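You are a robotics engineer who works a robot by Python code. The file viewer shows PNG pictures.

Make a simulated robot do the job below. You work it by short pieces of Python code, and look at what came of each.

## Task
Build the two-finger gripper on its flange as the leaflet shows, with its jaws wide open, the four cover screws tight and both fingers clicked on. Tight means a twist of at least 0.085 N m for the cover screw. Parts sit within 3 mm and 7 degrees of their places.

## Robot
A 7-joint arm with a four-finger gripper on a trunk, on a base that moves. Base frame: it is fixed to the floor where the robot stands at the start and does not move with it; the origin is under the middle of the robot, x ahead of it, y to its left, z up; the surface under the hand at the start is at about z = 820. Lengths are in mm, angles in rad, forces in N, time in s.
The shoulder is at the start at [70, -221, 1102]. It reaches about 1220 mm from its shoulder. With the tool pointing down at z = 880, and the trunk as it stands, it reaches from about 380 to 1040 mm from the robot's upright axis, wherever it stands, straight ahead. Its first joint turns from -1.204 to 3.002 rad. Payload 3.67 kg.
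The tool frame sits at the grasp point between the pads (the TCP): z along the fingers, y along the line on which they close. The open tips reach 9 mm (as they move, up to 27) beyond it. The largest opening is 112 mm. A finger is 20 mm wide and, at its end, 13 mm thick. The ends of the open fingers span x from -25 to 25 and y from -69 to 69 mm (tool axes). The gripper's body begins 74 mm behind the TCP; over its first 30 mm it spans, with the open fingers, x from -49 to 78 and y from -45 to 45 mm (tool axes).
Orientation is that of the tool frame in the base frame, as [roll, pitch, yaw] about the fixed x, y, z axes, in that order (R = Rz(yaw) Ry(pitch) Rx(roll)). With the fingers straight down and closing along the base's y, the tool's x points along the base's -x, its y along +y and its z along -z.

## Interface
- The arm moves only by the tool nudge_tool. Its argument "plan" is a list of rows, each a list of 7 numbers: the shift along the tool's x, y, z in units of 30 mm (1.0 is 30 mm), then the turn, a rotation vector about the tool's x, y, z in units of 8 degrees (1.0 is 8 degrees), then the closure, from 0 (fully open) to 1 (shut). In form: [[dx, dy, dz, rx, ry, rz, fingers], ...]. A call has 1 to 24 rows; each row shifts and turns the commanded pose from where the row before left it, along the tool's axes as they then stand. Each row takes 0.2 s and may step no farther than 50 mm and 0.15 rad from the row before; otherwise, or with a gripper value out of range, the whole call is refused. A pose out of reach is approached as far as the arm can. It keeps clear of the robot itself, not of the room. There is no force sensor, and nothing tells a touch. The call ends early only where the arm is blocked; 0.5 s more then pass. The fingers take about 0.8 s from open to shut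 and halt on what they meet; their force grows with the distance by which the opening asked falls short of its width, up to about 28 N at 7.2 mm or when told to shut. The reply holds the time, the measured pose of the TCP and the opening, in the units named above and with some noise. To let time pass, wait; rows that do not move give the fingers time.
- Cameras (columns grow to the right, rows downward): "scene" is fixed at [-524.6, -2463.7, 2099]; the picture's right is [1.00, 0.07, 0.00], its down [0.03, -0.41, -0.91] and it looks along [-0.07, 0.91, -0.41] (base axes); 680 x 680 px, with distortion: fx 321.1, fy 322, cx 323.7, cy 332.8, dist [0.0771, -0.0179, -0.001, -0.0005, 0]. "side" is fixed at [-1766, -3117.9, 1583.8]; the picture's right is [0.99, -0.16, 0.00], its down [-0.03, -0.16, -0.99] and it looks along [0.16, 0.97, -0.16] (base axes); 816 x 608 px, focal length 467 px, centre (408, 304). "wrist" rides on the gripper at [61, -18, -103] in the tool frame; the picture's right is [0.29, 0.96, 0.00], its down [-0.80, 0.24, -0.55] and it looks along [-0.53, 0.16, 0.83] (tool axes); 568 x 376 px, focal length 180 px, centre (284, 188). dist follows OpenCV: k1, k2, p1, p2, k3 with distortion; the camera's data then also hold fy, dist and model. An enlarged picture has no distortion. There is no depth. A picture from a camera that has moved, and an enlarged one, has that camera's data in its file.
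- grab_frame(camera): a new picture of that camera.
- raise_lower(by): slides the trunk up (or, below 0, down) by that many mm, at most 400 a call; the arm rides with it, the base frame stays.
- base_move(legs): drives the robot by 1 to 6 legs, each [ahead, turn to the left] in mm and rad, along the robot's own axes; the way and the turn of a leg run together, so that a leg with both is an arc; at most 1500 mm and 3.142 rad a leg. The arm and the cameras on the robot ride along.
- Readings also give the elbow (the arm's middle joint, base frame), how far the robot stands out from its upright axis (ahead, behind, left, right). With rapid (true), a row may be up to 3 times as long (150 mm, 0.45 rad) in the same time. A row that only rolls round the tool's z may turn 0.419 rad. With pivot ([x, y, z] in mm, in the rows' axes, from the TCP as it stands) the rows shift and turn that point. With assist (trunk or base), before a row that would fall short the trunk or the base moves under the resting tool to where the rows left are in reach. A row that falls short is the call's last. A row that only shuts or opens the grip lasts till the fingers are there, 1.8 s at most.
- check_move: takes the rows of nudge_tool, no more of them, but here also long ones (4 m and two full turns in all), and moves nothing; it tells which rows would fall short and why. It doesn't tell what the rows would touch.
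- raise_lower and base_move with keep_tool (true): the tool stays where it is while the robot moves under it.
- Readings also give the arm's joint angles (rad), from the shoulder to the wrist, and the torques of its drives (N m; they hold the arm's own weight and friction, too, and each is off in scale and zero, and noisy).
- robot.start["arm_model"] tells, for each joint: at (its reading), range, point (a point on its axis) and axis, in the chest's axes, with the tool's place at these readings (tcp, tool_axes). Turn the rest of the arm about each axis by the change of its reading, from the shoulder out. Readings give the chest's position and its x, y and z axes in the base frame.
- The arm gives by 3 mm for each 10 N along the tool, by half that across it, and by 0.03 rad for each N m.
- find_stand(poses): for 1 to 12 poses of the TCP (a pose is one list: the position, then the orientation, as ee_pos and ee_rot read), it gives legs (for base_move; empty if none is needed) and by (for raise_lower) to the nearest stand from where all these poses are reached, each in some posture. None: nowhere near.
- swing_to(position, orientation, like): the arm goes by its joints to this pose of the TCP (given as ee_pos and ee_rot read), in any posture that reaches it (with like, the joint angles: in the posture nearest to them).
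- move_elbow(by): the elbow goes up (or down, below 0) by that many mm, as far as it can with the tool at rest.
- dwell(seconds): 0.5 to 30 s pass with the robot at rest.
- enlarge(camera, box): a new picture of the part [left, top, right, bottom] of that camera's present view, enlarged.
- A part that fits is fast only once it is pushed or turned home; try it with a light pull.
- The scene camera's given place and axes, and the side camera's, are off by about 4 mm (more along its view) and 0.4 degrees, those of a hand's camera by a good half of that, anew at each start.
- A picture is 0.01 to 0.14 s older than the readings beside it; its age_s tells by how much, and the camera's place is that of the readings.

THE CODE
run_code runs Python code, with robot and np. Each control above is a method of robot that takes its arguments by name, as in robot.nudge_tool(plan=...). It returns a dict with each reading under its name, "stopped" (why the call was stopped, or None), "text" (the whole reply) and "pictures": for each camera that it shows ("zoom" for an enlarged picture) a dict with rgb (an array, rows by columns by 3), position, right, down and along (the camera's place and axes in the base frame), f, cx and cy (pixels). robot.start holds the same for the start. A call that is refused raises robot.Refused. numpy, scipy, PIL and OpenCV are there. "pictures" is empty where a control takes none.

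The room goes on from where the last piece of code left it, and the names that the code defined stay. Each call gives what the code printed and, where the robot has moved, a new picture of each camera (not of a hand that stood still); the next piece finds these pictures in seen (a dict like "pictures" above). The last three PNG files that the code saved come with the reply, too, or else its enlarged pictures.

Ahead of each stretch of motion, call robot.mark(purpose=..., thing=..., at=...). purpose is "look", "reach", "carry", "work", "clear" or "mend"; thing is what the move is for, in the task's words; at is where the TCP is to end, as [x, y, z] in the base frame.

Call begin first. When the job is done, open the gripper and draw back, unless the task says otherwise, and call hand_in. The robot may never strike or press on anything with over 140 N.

Request:
begin()

```text
The code runs in /workdir/runs/start0.
time_s: 0.0
ee_pos: [629.3, -81.5, 1115.8]
ee_rot: [3.141, 0.001, -3.14]
gripper_width: 111.9
joint angles: [2.836, 0.099, 0.367, 1.948, -0.244, -0.953, 0.468]
joint torques: [28.78, -0.39, -0.27, -22.76, -0.02, -0.12, 0.22]
elbow: [257.0, -257.9, 1585.8]
trunk travel left (down, up): [-550.0, 290.0]
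robot x, y, heading: [-1.2, 2.2, 0.001]
stands out: [698.0, 280.0, 300.0, 335.0]
chest position: [0.7, -0.0, 1102.0]
chest axes: [[1.0, 0.0, -0.0001], [0.0, 1.0, 0.0002], [0.0001, -0.0002, 1.0]]
at 0 s; pictures: scene, wrist, side
```

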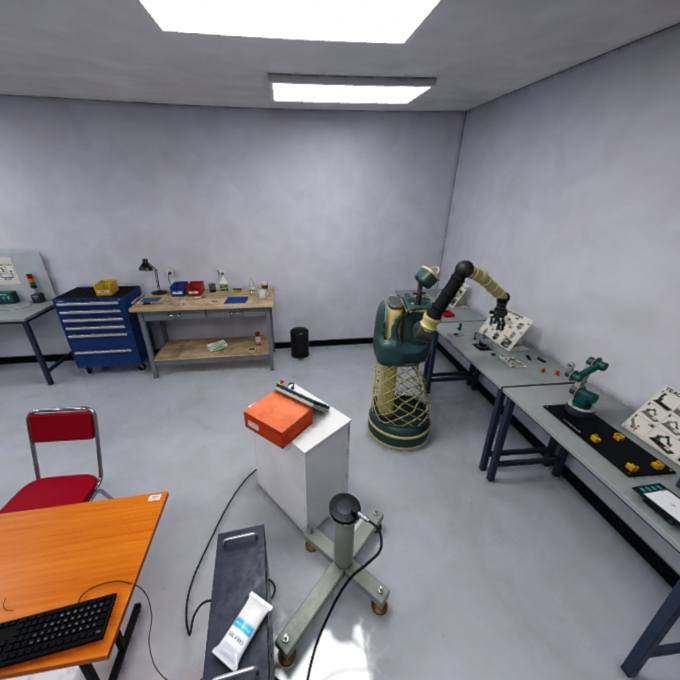

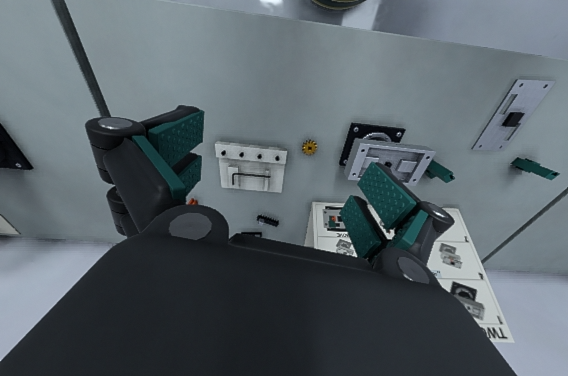

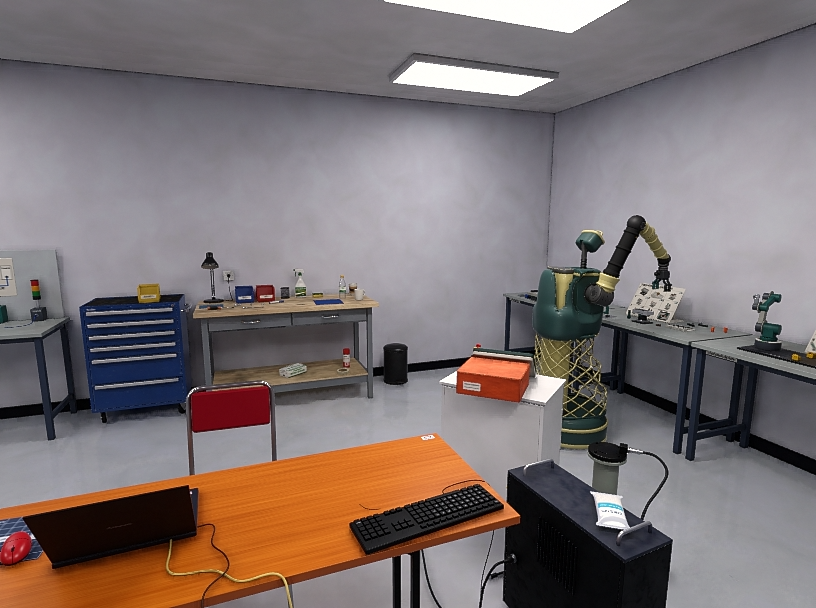

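```python
from PIL import Image
import json
print(robot.start.keys())
for k,v in robot.start.items():
    if k not in('pictures','text'): print(k,v)
for c,p in robot.start['pictures'].items():
    print(c,{k:v for k,v in p.items() if k!='rgb'})
r=robot.enlarge(camera='scene',box=[450,290,570,400]); Image.fromarray(r['pictures']['zoom']['rgb']).save('a.png')
print(r['text'])
r=robot.enlarge(camera='side',box=[610,265,740,355]); Image.fromarray(r['pictures']['zoom']['rgb']).save('b.png')
r=robot.enlarge(camera='wrist',box=[290,190,530,360]); Image.fromarray(r['pictures']['zoom']['rgb']).save('c.png')
print({k:v for k,v in r['pictures']['zoom'].items() if k!='rgb'}, r['pictures']['zoom']['rgb'].shape)
```

```text
dict_keys(['stopped', 'text', 'time_s', 'ee_pos', 'ee_rot', 'gripper_width', 'joint angles', 'joint torques', 'elbow', 'trunk travel left (down, up)', 'robot x, y, heading', 'stands out', 'chest position', 'chest axes', 'pictures', 'arm_model'])
stopped None
time_s 0.0
ee_pos [629.3, -81.5, 1115.8]
ee_rot [3.141, 0.001, -3.14]
gripper_width 111.9
joint angles [2.836, 0.099, 0.367, 1.948, -0.244, -0.953, 0.468]
joint torques [28.78, -0.39, -0.27, -22.76, -0.02, -0.12, 0.22]
elbow [257.0, -257.9, 1585.8]
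trunk travel left (down, up) [-550.0, 290.0]
robot x, y, heading [-1.2, 2.2, 0.001]
stands out [698.0, 280.0, 300.0, 335.0]
chest position [0.7, -0.0, 1102.0]
chest axes [[1.0, 0.0, -0.0001], [0.0, 1.0, 0.0002], [0.0001, -0.0002, 1.0]]
arm_model {'at': [2.83564, 0.09983, 0.36634, 1.94814, -0.24382, -0.9526, 0.46792], 'range': [[-1.15192, 2.96706], [-0.40143, 2.56563], [-2.56563, 2.56563], [0.03491, 2.51327], [-2.86234, 2.86234], [-2.00713, 2.00713], [-3.00197, 3.00197]], 'point': [[69.8, -135.9, 0.1], [69.8, -221.2, 0.1], [116.6, -236.7, 148.2], [258.6, -259.9, 484.5], [392.6, -202.0, 424.5], [630.0, -81.9, 235.4], [630.0, -81.9, 180.4]], 'axis': [[0.0, -1.0, 0.0002], [0.9536, -0.0001, -0.3011], [0.2996, -0.0995, 0.9489], [-0.3135, 0.9291, 0.1964], [0.7273, 0.3679, -0.5793], [0.4516, -0.8922, 0.0004], [0.0004, -0.0002, -1.0]], 'slides': [False, False, False, False, False, False, False], 'tcp': [630.1, -81.9, 13.9], 'tool_axes': [[-1.0, -0.0005, -0.0004], [-0.0005, 1.0, -0.0002], [0.0004, -0.0002, -1.0]]}
scene {'position': array([ -524.6, -2463.7,  2099. ]), 'right': array([0.9974, 0.0721, 0.    ]), 'down': array([ 0.0297, -0.4115, -0.9109]), 'along': array([-0.0657,  0.9086, -0.4126]), 'f': 321.1, 'cx': 323.7, 'cy': 332.8, 'fy': 322.0, 'dist': array([ 0.0771, -0.0179, -0.001 , -0.0005,  0.    ]), 'model': 'radial', 'age_s': 0.088}
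wrist {'position': array([ 569. , -100.4, 1219. ]), 'right': array([-2.908e-01,  9.567e-01,  2.000e-04]), 'down': array([0.7958, 0.2418, 0.5551]), 'along': array([ 0.5311,  0.1616, -0.8318]), 'f': 180.1, 'cx': 284.0, 'cy': 188.0, 'age_s': 0.038}
side {'position': array([-1766. , -3117.9,  1583.8]), 'right': array([ 0.9865, -0.1637,  0.    ]), 'down': array([-0.0267, -0.1612, -0.9866]), 'along': array([ 0.1615,  0.9733, -0.1634]), 'f': 467.3, 'cx': 408.0, 'cy': 304.0, 'age_s': 0.093}
6.01 times; it has an f, cx and cy of its own
{'position': array([ 569. , -100.4, 1219. ]), 'right': array([-2.908e-01,  9.567e-01,  2.000e-04]), 'down': array([0.7958, 0.2418, 0.5551]), 'along': array([ 0.5311,  0.1616, -0.8318]), 'f': 398.3, 'cx': 5.3, 'cy': -4.4, 'age_s': 0.038} (376, 568, 3)
at 0 s; pictures: a.png, b.png, c.png
```

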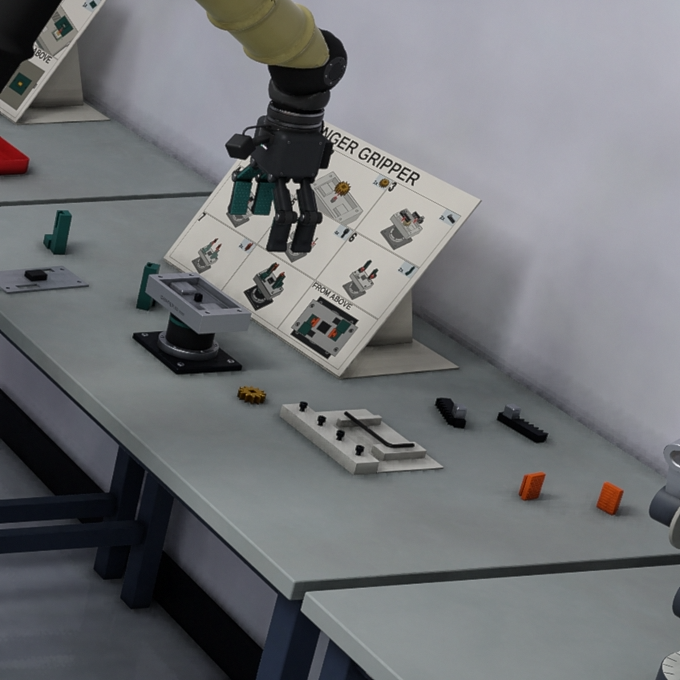

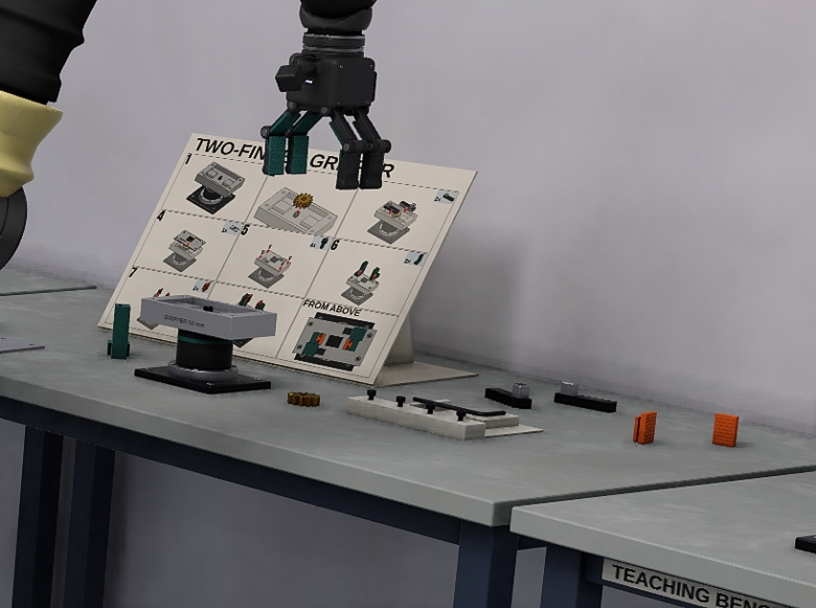

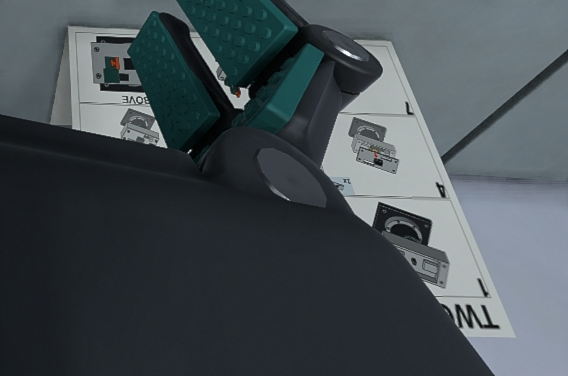

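```python
def zoom(cam,box,fn=None,scale=2):
    r=robot.enlarge(camera=cam,box=[int(b) for b in box]); p=r['pictures']['zoom']
    if fn:
        im=Image.fromarray(p['rgb']); 
        if scale!=1: im=im.resize((int(im.width*scale),int(im.height*scale)),Image.BICUBIC)
        im.save(fn)
    return p
Z1=zoom('wrist',[335,115,465,200],'a.png')
Z2=zoom('wrist',[205,130,325,210],'b.png')
Z3=zoom('wrist',[440,70,568,190],'c.png')
```

```text
at 0 s; pictures: a.png, b.png, c.png
```

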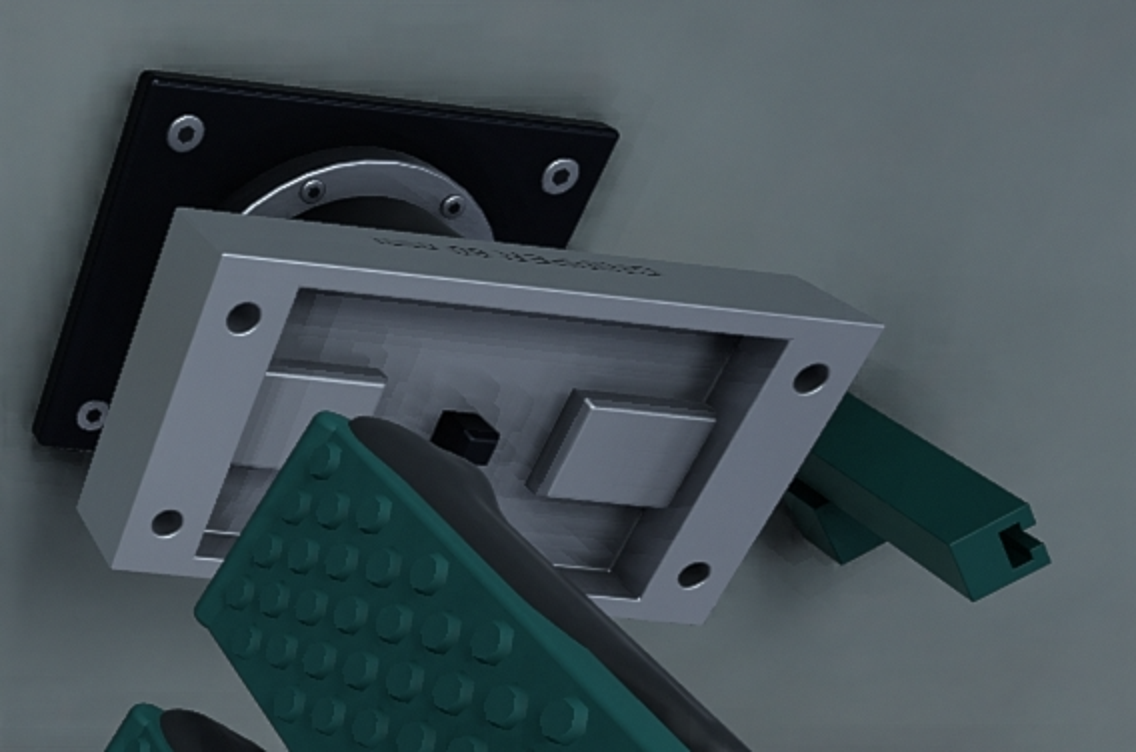

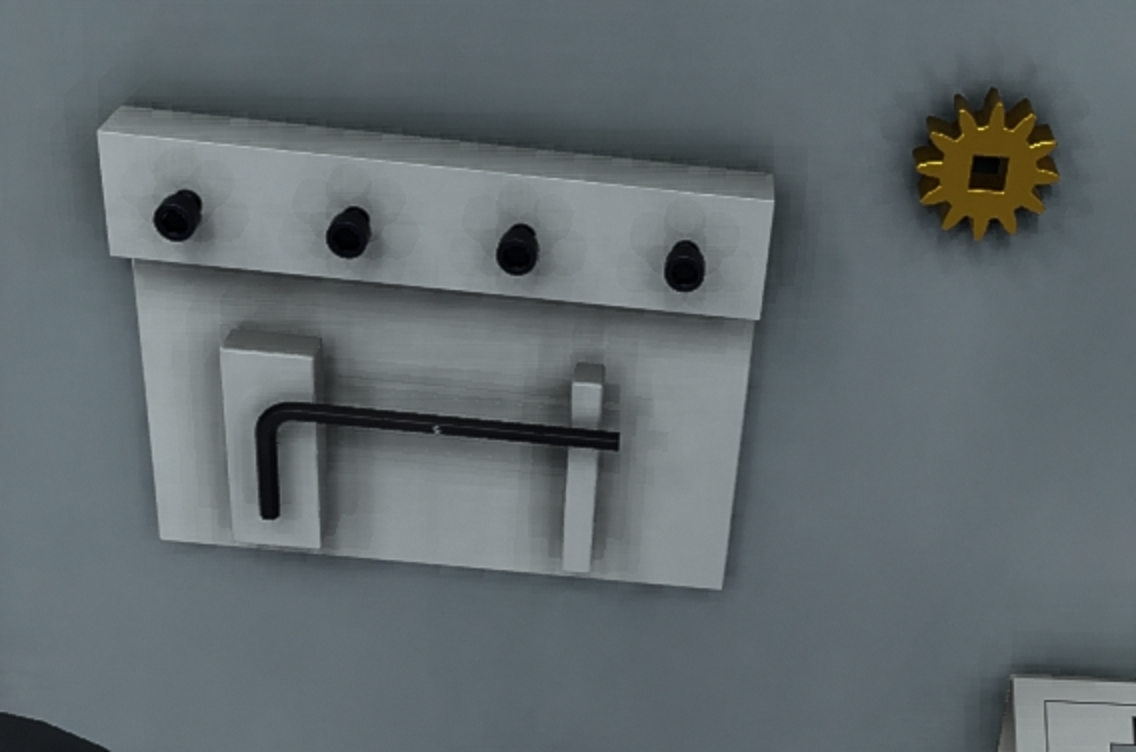

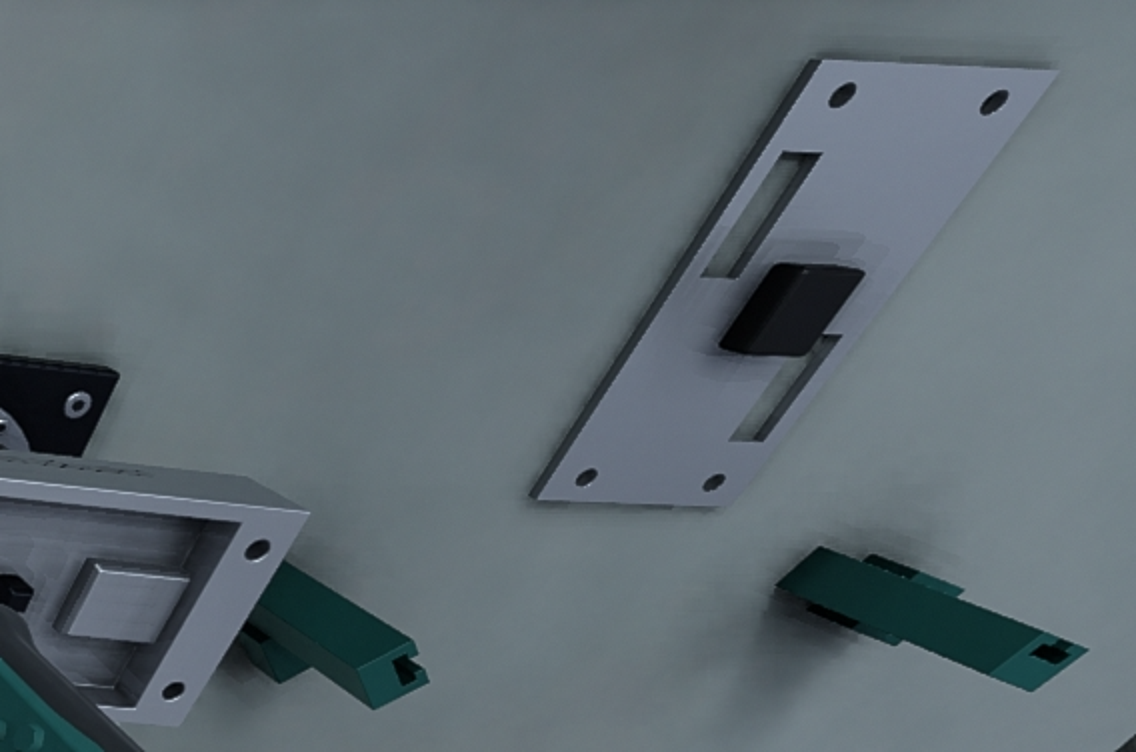

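```python
L1=zoom('scene',[475,305,540,360],'a.png',1.5)
L2=zoom('side',[622,282,692,330],'b.png',1.5)
L3=zoom('wrist',[170,185,290,245],'c.png')
```

```text
at 0 s; pictures: a.png, b.png, c.png
```

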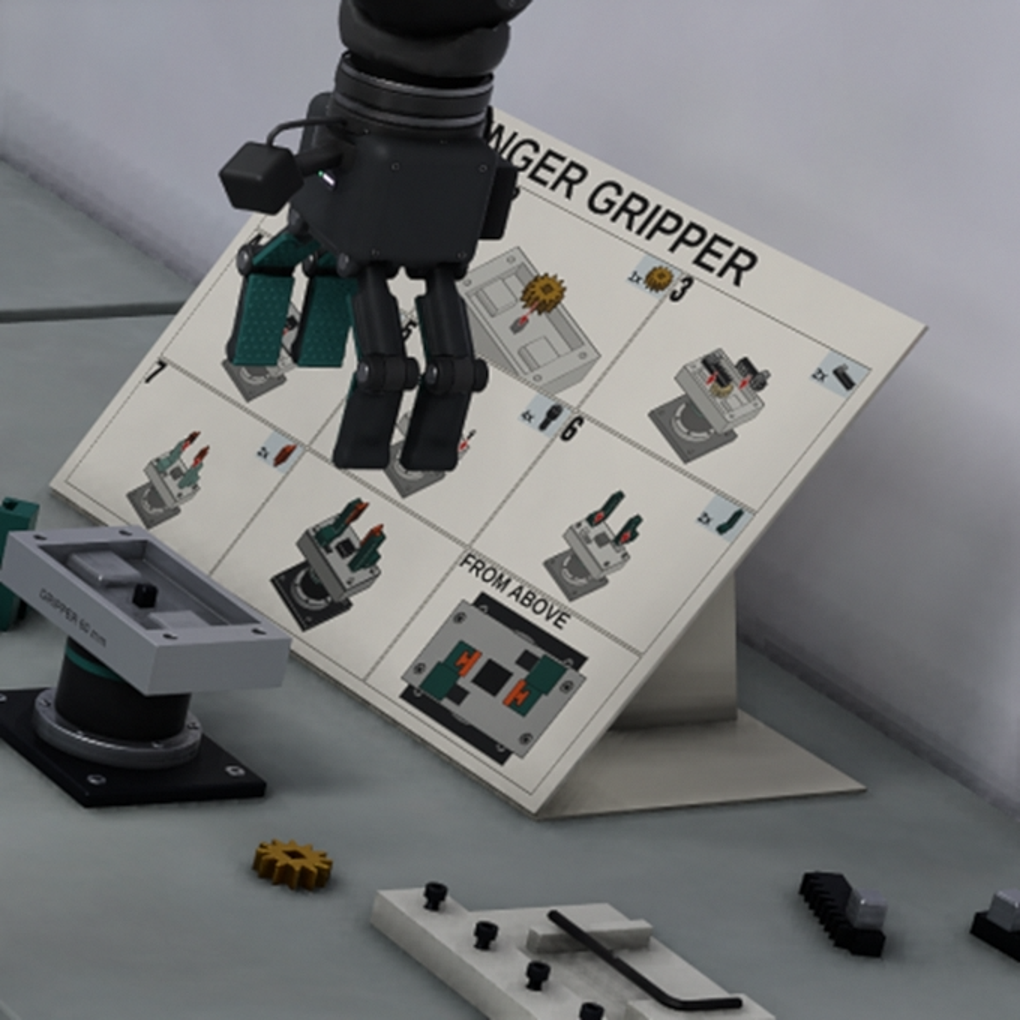

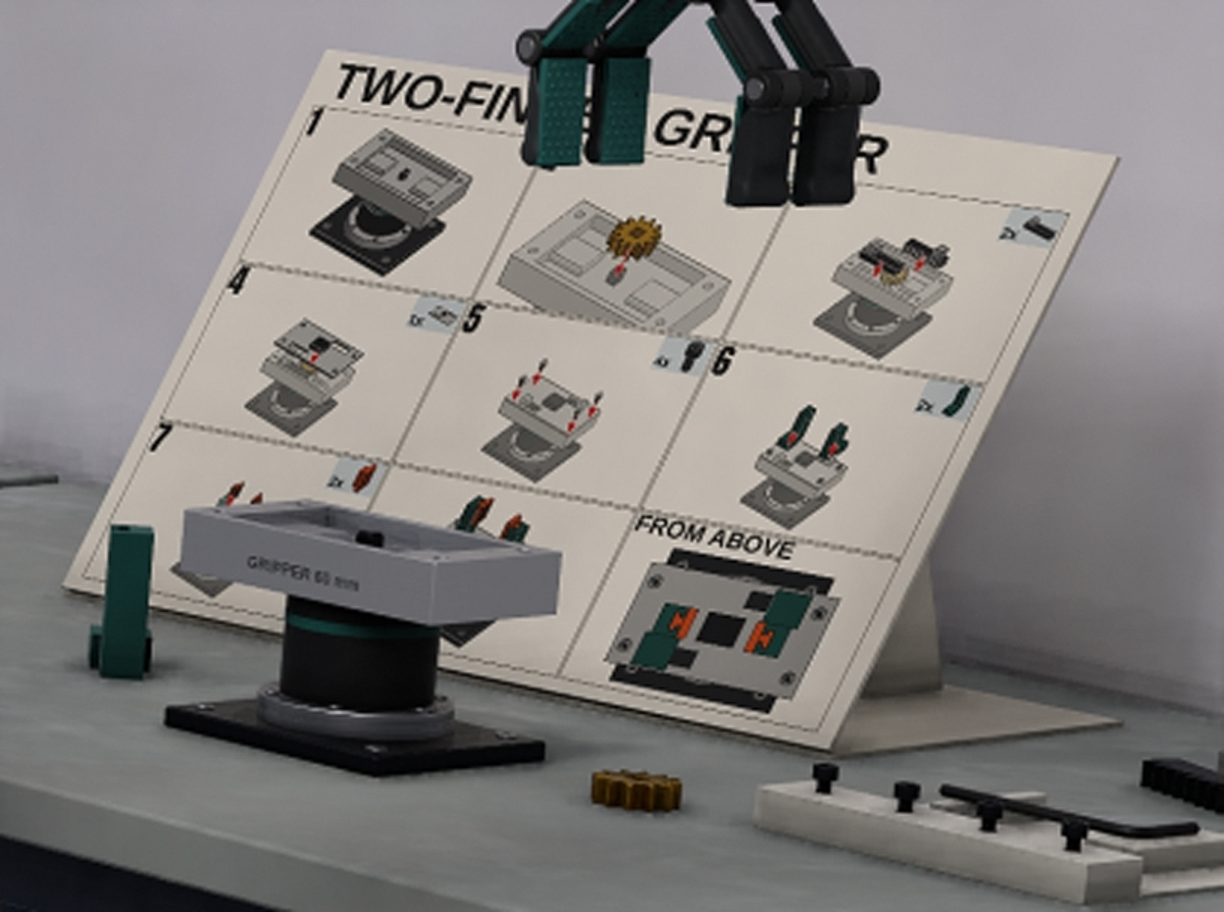

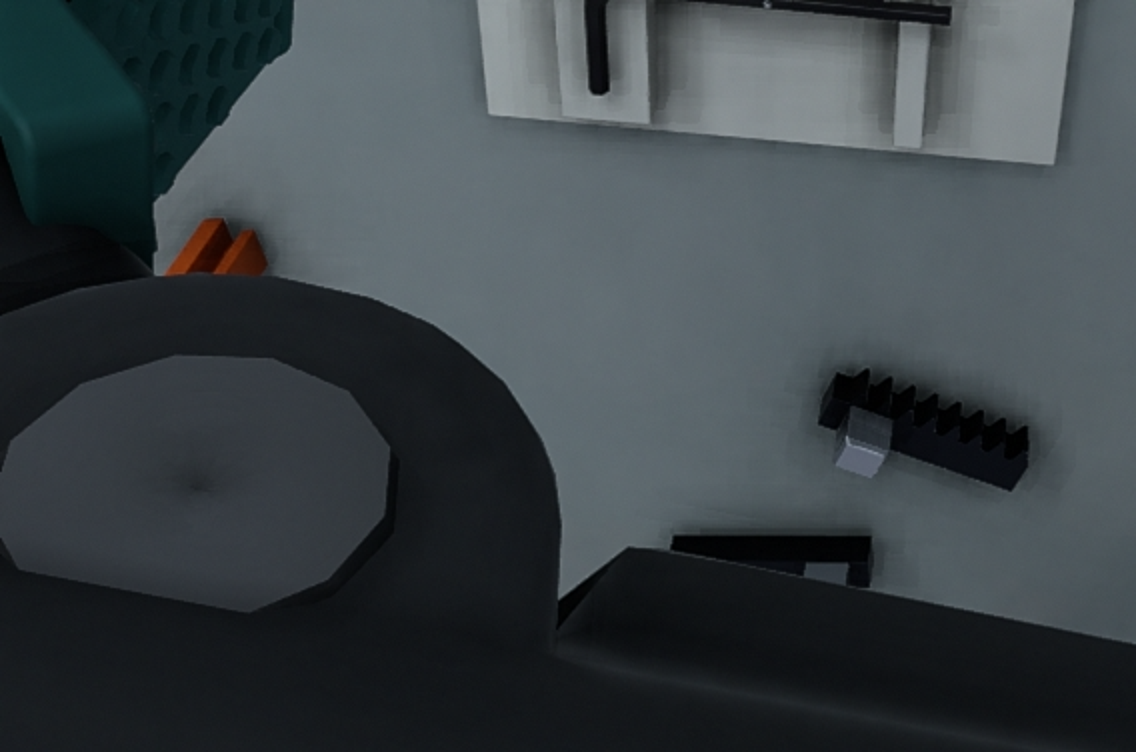

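```python
import cv2, pickle
from scipy.spatial.transform import Rotation as Rot
from scipy.optimize import least_squares
from PIL import ImageDraw
np.set_printoptions(precision=2,suppress=True,linewidth=160)
def ray(p,u,v):
    d=p['along']+(u-p['cx'])/p['f']*p['right']+(v-p['cy'])/p.get('fy',p['f'])*p['down']
    return d/np.linalg.norm(d)
def onz(p,u,v,z):
    d=ray(p,u,v); return p['position']+d*(z-p['position'][2])/d[2]
def proj(p,X):
    X=np.asarray(X,float)-p['position']; w=X@p['along']
    return np.stack([p['cx']+p['f']*(X@p['right'])/w,p['cy']+p.get('fy',p['f'])*(X@p['down'])/w],-1)
def tri(obs):
    A=np.zeros((3,3));b=np.zeros(3)
    for p,u,v in obs:
        d=ray(p,u,v);M=np.eye(3)-np.outer(d,d);A+=M;b+=M@p['position']
    X=np.linalg.solve(A,b)
    return X,[float(np.linalg.norm(np.cross(X-p['position'],ray(p,u,v)))) for p,u,v in obs]
def scaled(p,s):
    q=dict(p); q['f']=p['f']*s;q['cx']=p['cx']*s;q['cy']=p['cy']*s
    if 'fy' in p:q['fy']=p['fy']*s
    q['rgb']=np.array(Image.fromarray(p['rgb']).resize((int(p['rgb'].shape[1]*s),int(p['rgb'].shape[0]*s)),Image.BICUBIC)); return q
def gam(rgb,g): return (255*(rgb/255.)**g).astype(np.uint8)
def zc(cam,c,k=6,fn=None,s=2,g=0.75):
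    W,H={'wrist':(568,376),'scene':(680,680),'side':(816,608)}[cam]
    w,h=W/k,H/k
    l=min(max(c[0]-w/2,0),W-w);t=min(max(c[1]-h/2,0),H-h)
    r=robot.enlarge(camera=cam,box=[int(round(l)),int(round(t)),int(round(l+w)),int(round(t+h))]); p=scaled(r['pictures']['zoom'],s)
    if fn: Image.fromarray(gam(p['rgb'],g)).save(fn)
    return p
A1=zc('wrist',(390,160),5.5,'a.png'); A2=zc('wrist',(310,148),6,'b.png'); A3=zc('wrist',(260,222),6,'c.png')
for n,(u,v) in dict(gear=(988,172),s1=(177,217),s2=(348,234),s3=(517,251),s4=(684,267)).items():
    print(n,onz(Z2,u/2,v/2,830))
print([onz(Z1,u/2,v/2,900) for u,v in [(222,254),(885,325),(703,623),(113,569)]])
```

```text
gear [697.1   -0.63 830.  ]
s1 [ 765.54 -186.17  830.  ]
s2 [ 757.81 -145.42  830.  ]
s3 [ 750.13 -104.66  830.  ]
s4 [742.25 -63.95 830.  ]
[array([638.56,  66.78, 900.  ]), array([611.13, 211.17, 900.  ]), array([686.53, 225.54, 900.  ]), array([714.3 ,  81.79, 900.  ])]
at 0 s; pictures: a.png, b.png, c.png
```

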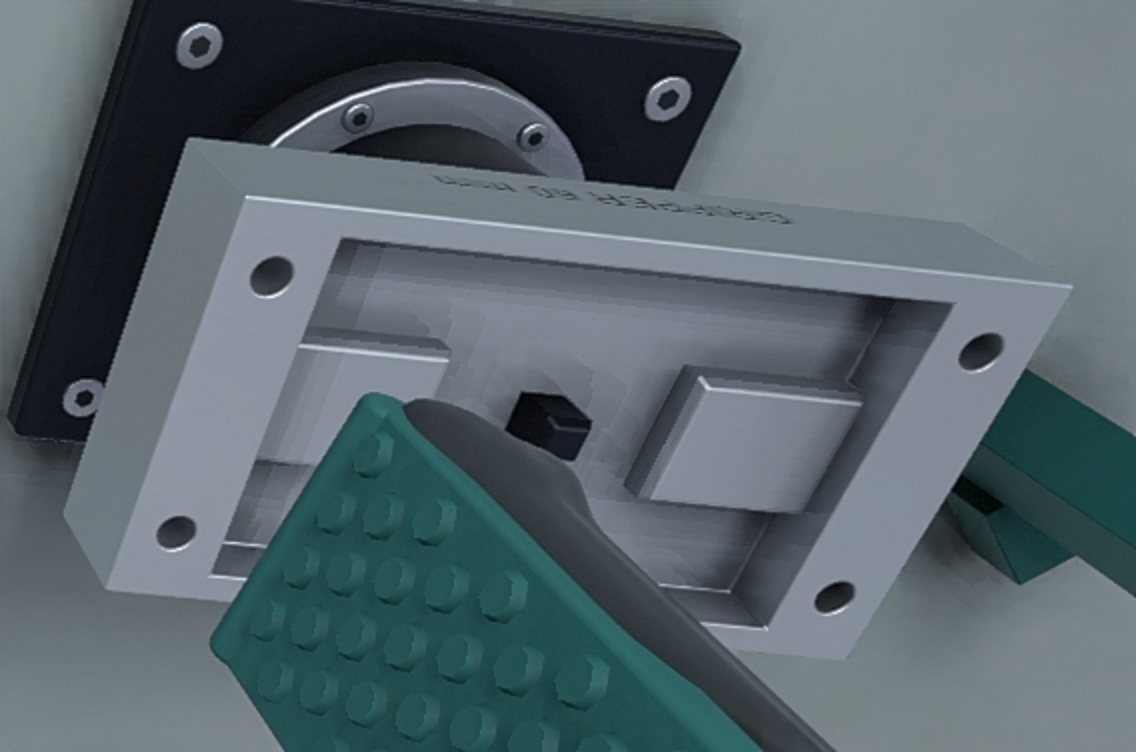

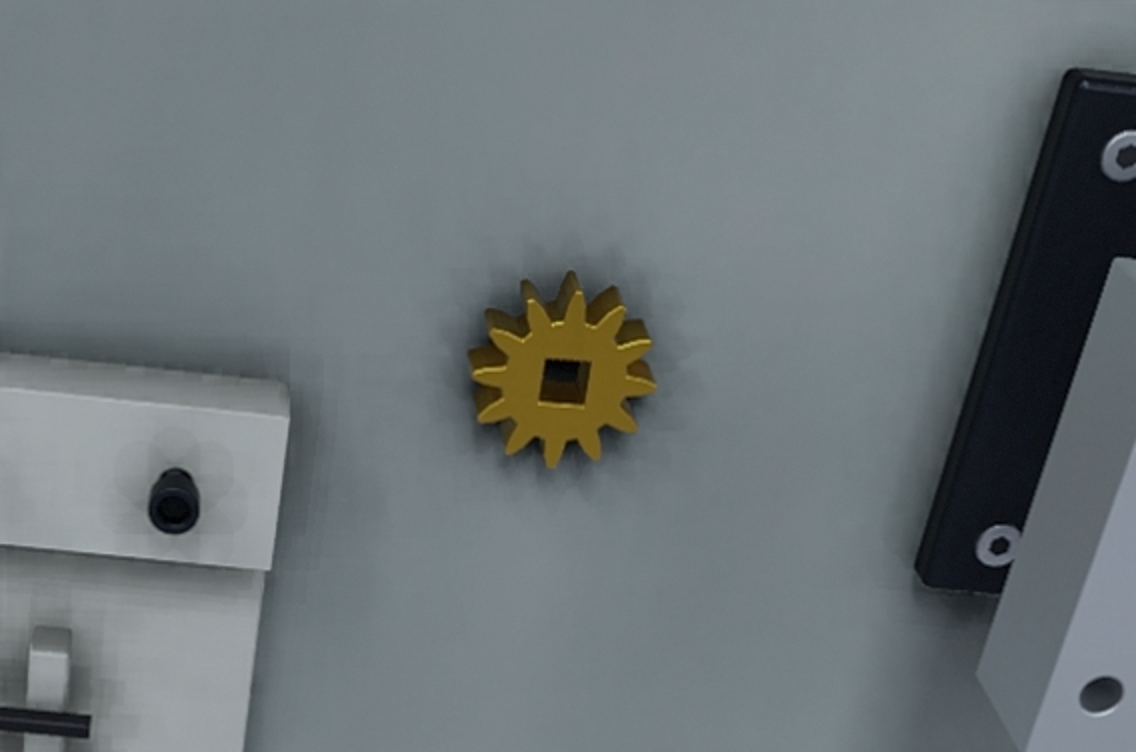

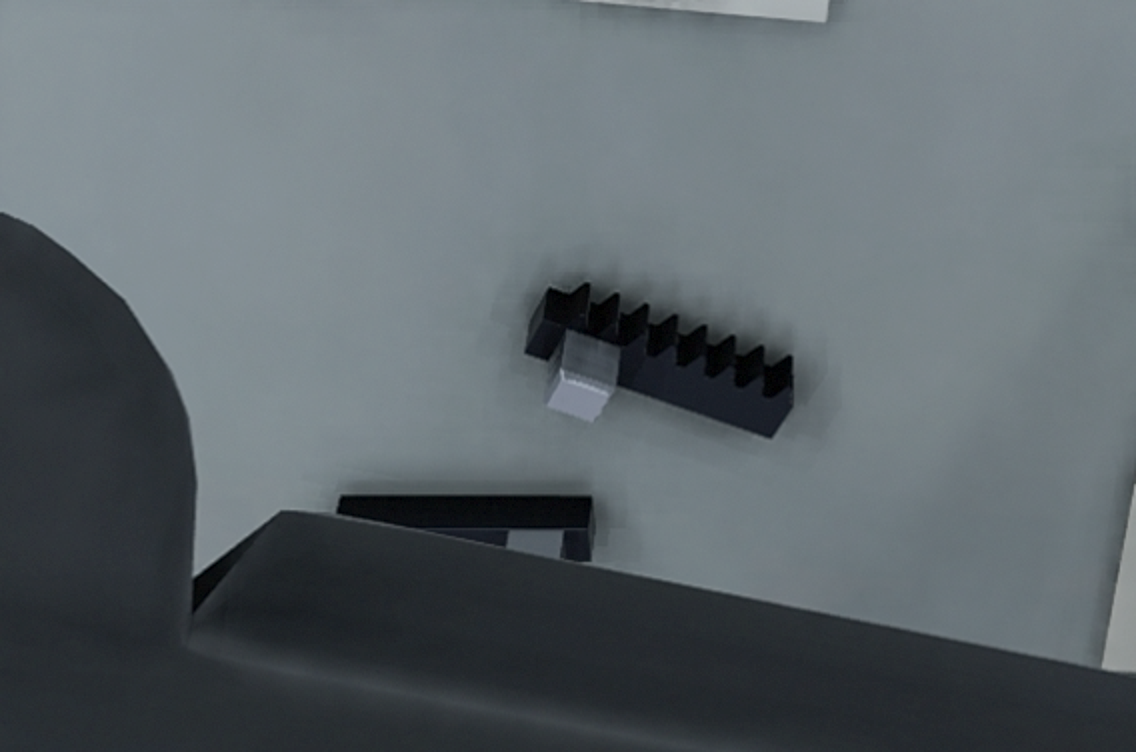

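```python
import time
def mosaic(box=(0,0,568,376),k=6):
    W,H=568,376
    l,t,r_,b=box
    tw,th=94,62
    xs=list(range(l,r_,tw-2)); ys=list(range(t,b,th-2))
    big=np.zeros(((b-t)*k,(r_-l)*k,3),np.uint8)
    base=robot.grab_frame(camera='wrist'); p0=base['pictures']['wrist']
    F=p0['f']*k; CX=(p0['cx']-l)*k; CY=(p0['cy']-t)*k
    poses=[]
    for y in ys:
        for x in xs:
            x0=min(x,W-tw);y0=min(y,H-th)
            p=robot.enlarge(camera='wrist',box=[x0,y0,x0+tw,y0+th])['pictures']['zoom']
            poses.append(np.r_[p['position'],p['right'],p['down'],p['along']])
            s=F/p['f']
            M=np.array([[s,0,CX-p['cx']*s+0.5*s-0.5],[0,s,CY-p['cy']*s+0.5*s-0.5]])
            w=cv2.warpAffine(p['rgb'],M,(big.shape[1],big.shape[0]),flags=cv2.INTER_LINEAR,borderMode=cv2.BORDER_REPLICATE)
            m=np.zeros(p['rgb'].shape[:2],np.uint8);m[1:-1,1:-1]=1
            m=cv2.warpAffine(m,M,(big.shape[1],big.shape[0]),flags=cv2.INTER_NEAREST)>0
            big[m]=w[m]
    poses=np.array(poses); mu=poses.mean(0)
    return dict(rgb=big,position=mu[:3],right=mu[3:6],down=mu[6:9],along=mu[9:12],f=F,cx=CX,cy=CY,sd=poses.std(0),ee_pos=base.get('ee_pos'),ee_rot=base.get('ee_rot'))
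t0=time.time()
M0=mosaic((80,60,568,300))
print(time.time()-t0,M0['sd']*1000,M0['ee_pos'])
Image.fromarray(gam(M0['rgb'],.8)).resize((1464,720),Image.LANCZOS).save('a.png')
S1=zc('side',(650,318),6,'b.png',1.5,.8); S2=zc('side',(720,330),6,'c.png',1.5,.8)
```

```text
17.644227027893066 [0. 0. 0. 0. 0. 0. 0. 0. 0. 0. 0. 0.] None
at 0 s; pictures: a.png, b.png, c.png
```

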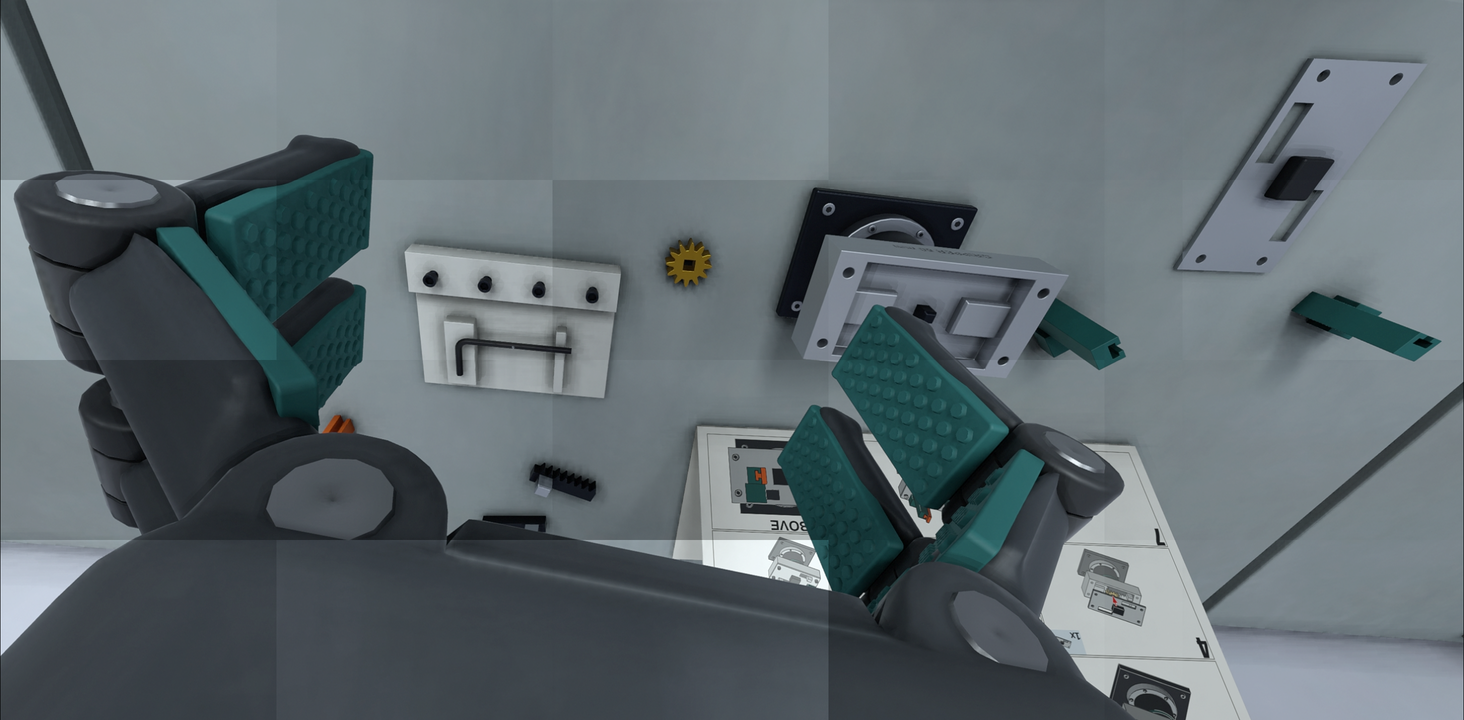

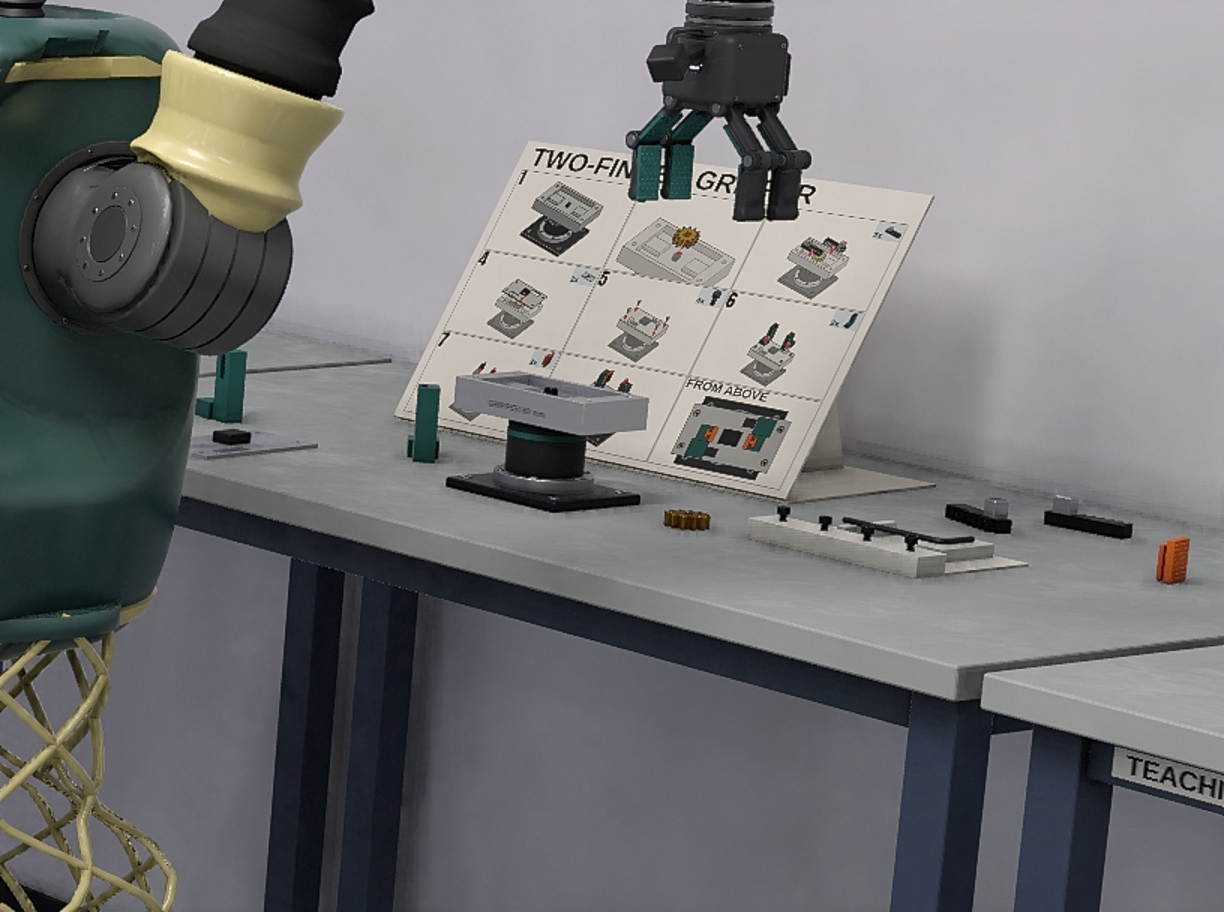

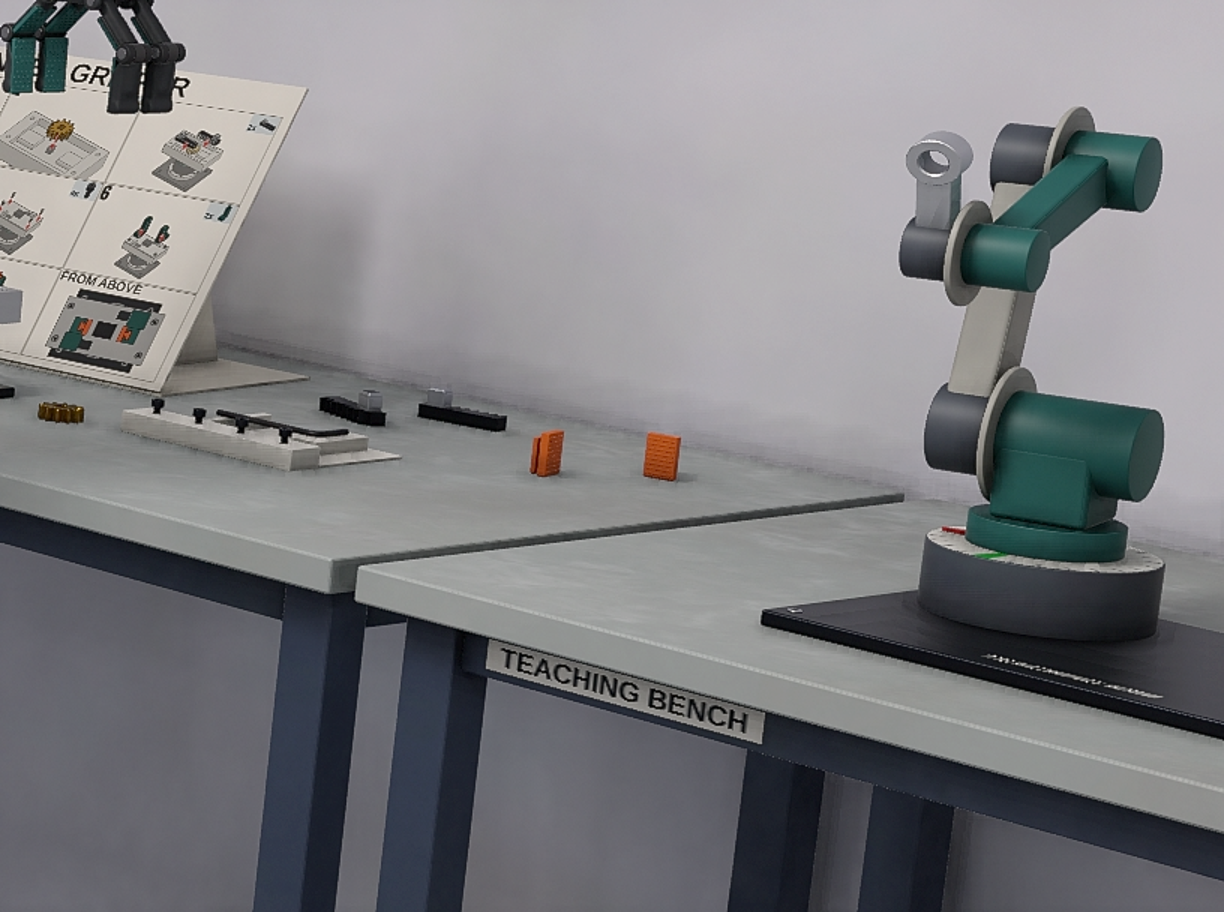

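```python
def crop(p,c,w,h=None,s=1,fn=None,g=.75):
    h=h or w; l=int(c[0]-w/2);t=int(c[1]-h/2)
    im=Image.fromarray(p['rgb']).crop((l,t,l+w,t+h))
    q=dict(p);q['rgb']=np.array(im);q['cx']=p['cx']-l;q['cy']=p['cy']-t
    q=scaled(q,s)
    if fn: Image.fromarray(gam(q['rgb'],g)).save(fn)
    return q
C1=crop(S1,(560,440),340,180,4,'a.png')
SC=zc('scene',(500,350),6,'b.png',1.8,.8)
def ortho(p,c,z,size=(200,140),res=0.15,yaw=0,fn=None,g=.7,grid=10):
    # image up = local +x (yaw), image left = local +y
    n=int(size[0]/res);m=int(size[1]/res)
    a=np.array([np.cos(yaw),np.sin(yaw),0]);b=np.array([-np.sin(yaw),np.cos(yaw),0])
    uu,vv=np.meshgrid((np.arange(n)+.5-n/2)*res,(np.arange(m)+.5-m/2)*res)
    X=np.array([c[0],c[1],z])-uu[...,None]*b-vv[...,None]*a
    P=proj(p,X)-0.5
    im=gam(cv2.remap(p['rgb'],P[...,0].astype(np.float32),P[...,1].astype(np.float32),cv2.INTER_CUBIC),g)
    raw=im.copy()
    if grid:
        for i in range(-int(size[0]/2/grid),int(size[0]/2/grid)+1):
            for j in range(-int(size[1]/2/grid),int(size[1]/2/grid)+1):
                cv2.drawMarker(im,(int(n/2+i*grid/res),int(m/2+j*grid/res)),(255,0,0) if (i,j)!=(0,0) else (0,255,0),cv2.MARKER_CROSS,7 if (i,j)!=(0,0) else 15,1)
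    if fn: Image.fromarray(im).save(fn)
    def back(u,v): return np.array([c[0],c[1],z])-(u-n/2)*res*b-(v-m/2)*res*a
    return dict(im=im,raw=raw,back=back)
o=ortho(M0,(662,146),900,(180,120),0.15,np.radians(10.8),'c.png')
```

```text
at 0 s; pictures: a.png, b.png, c.png
```

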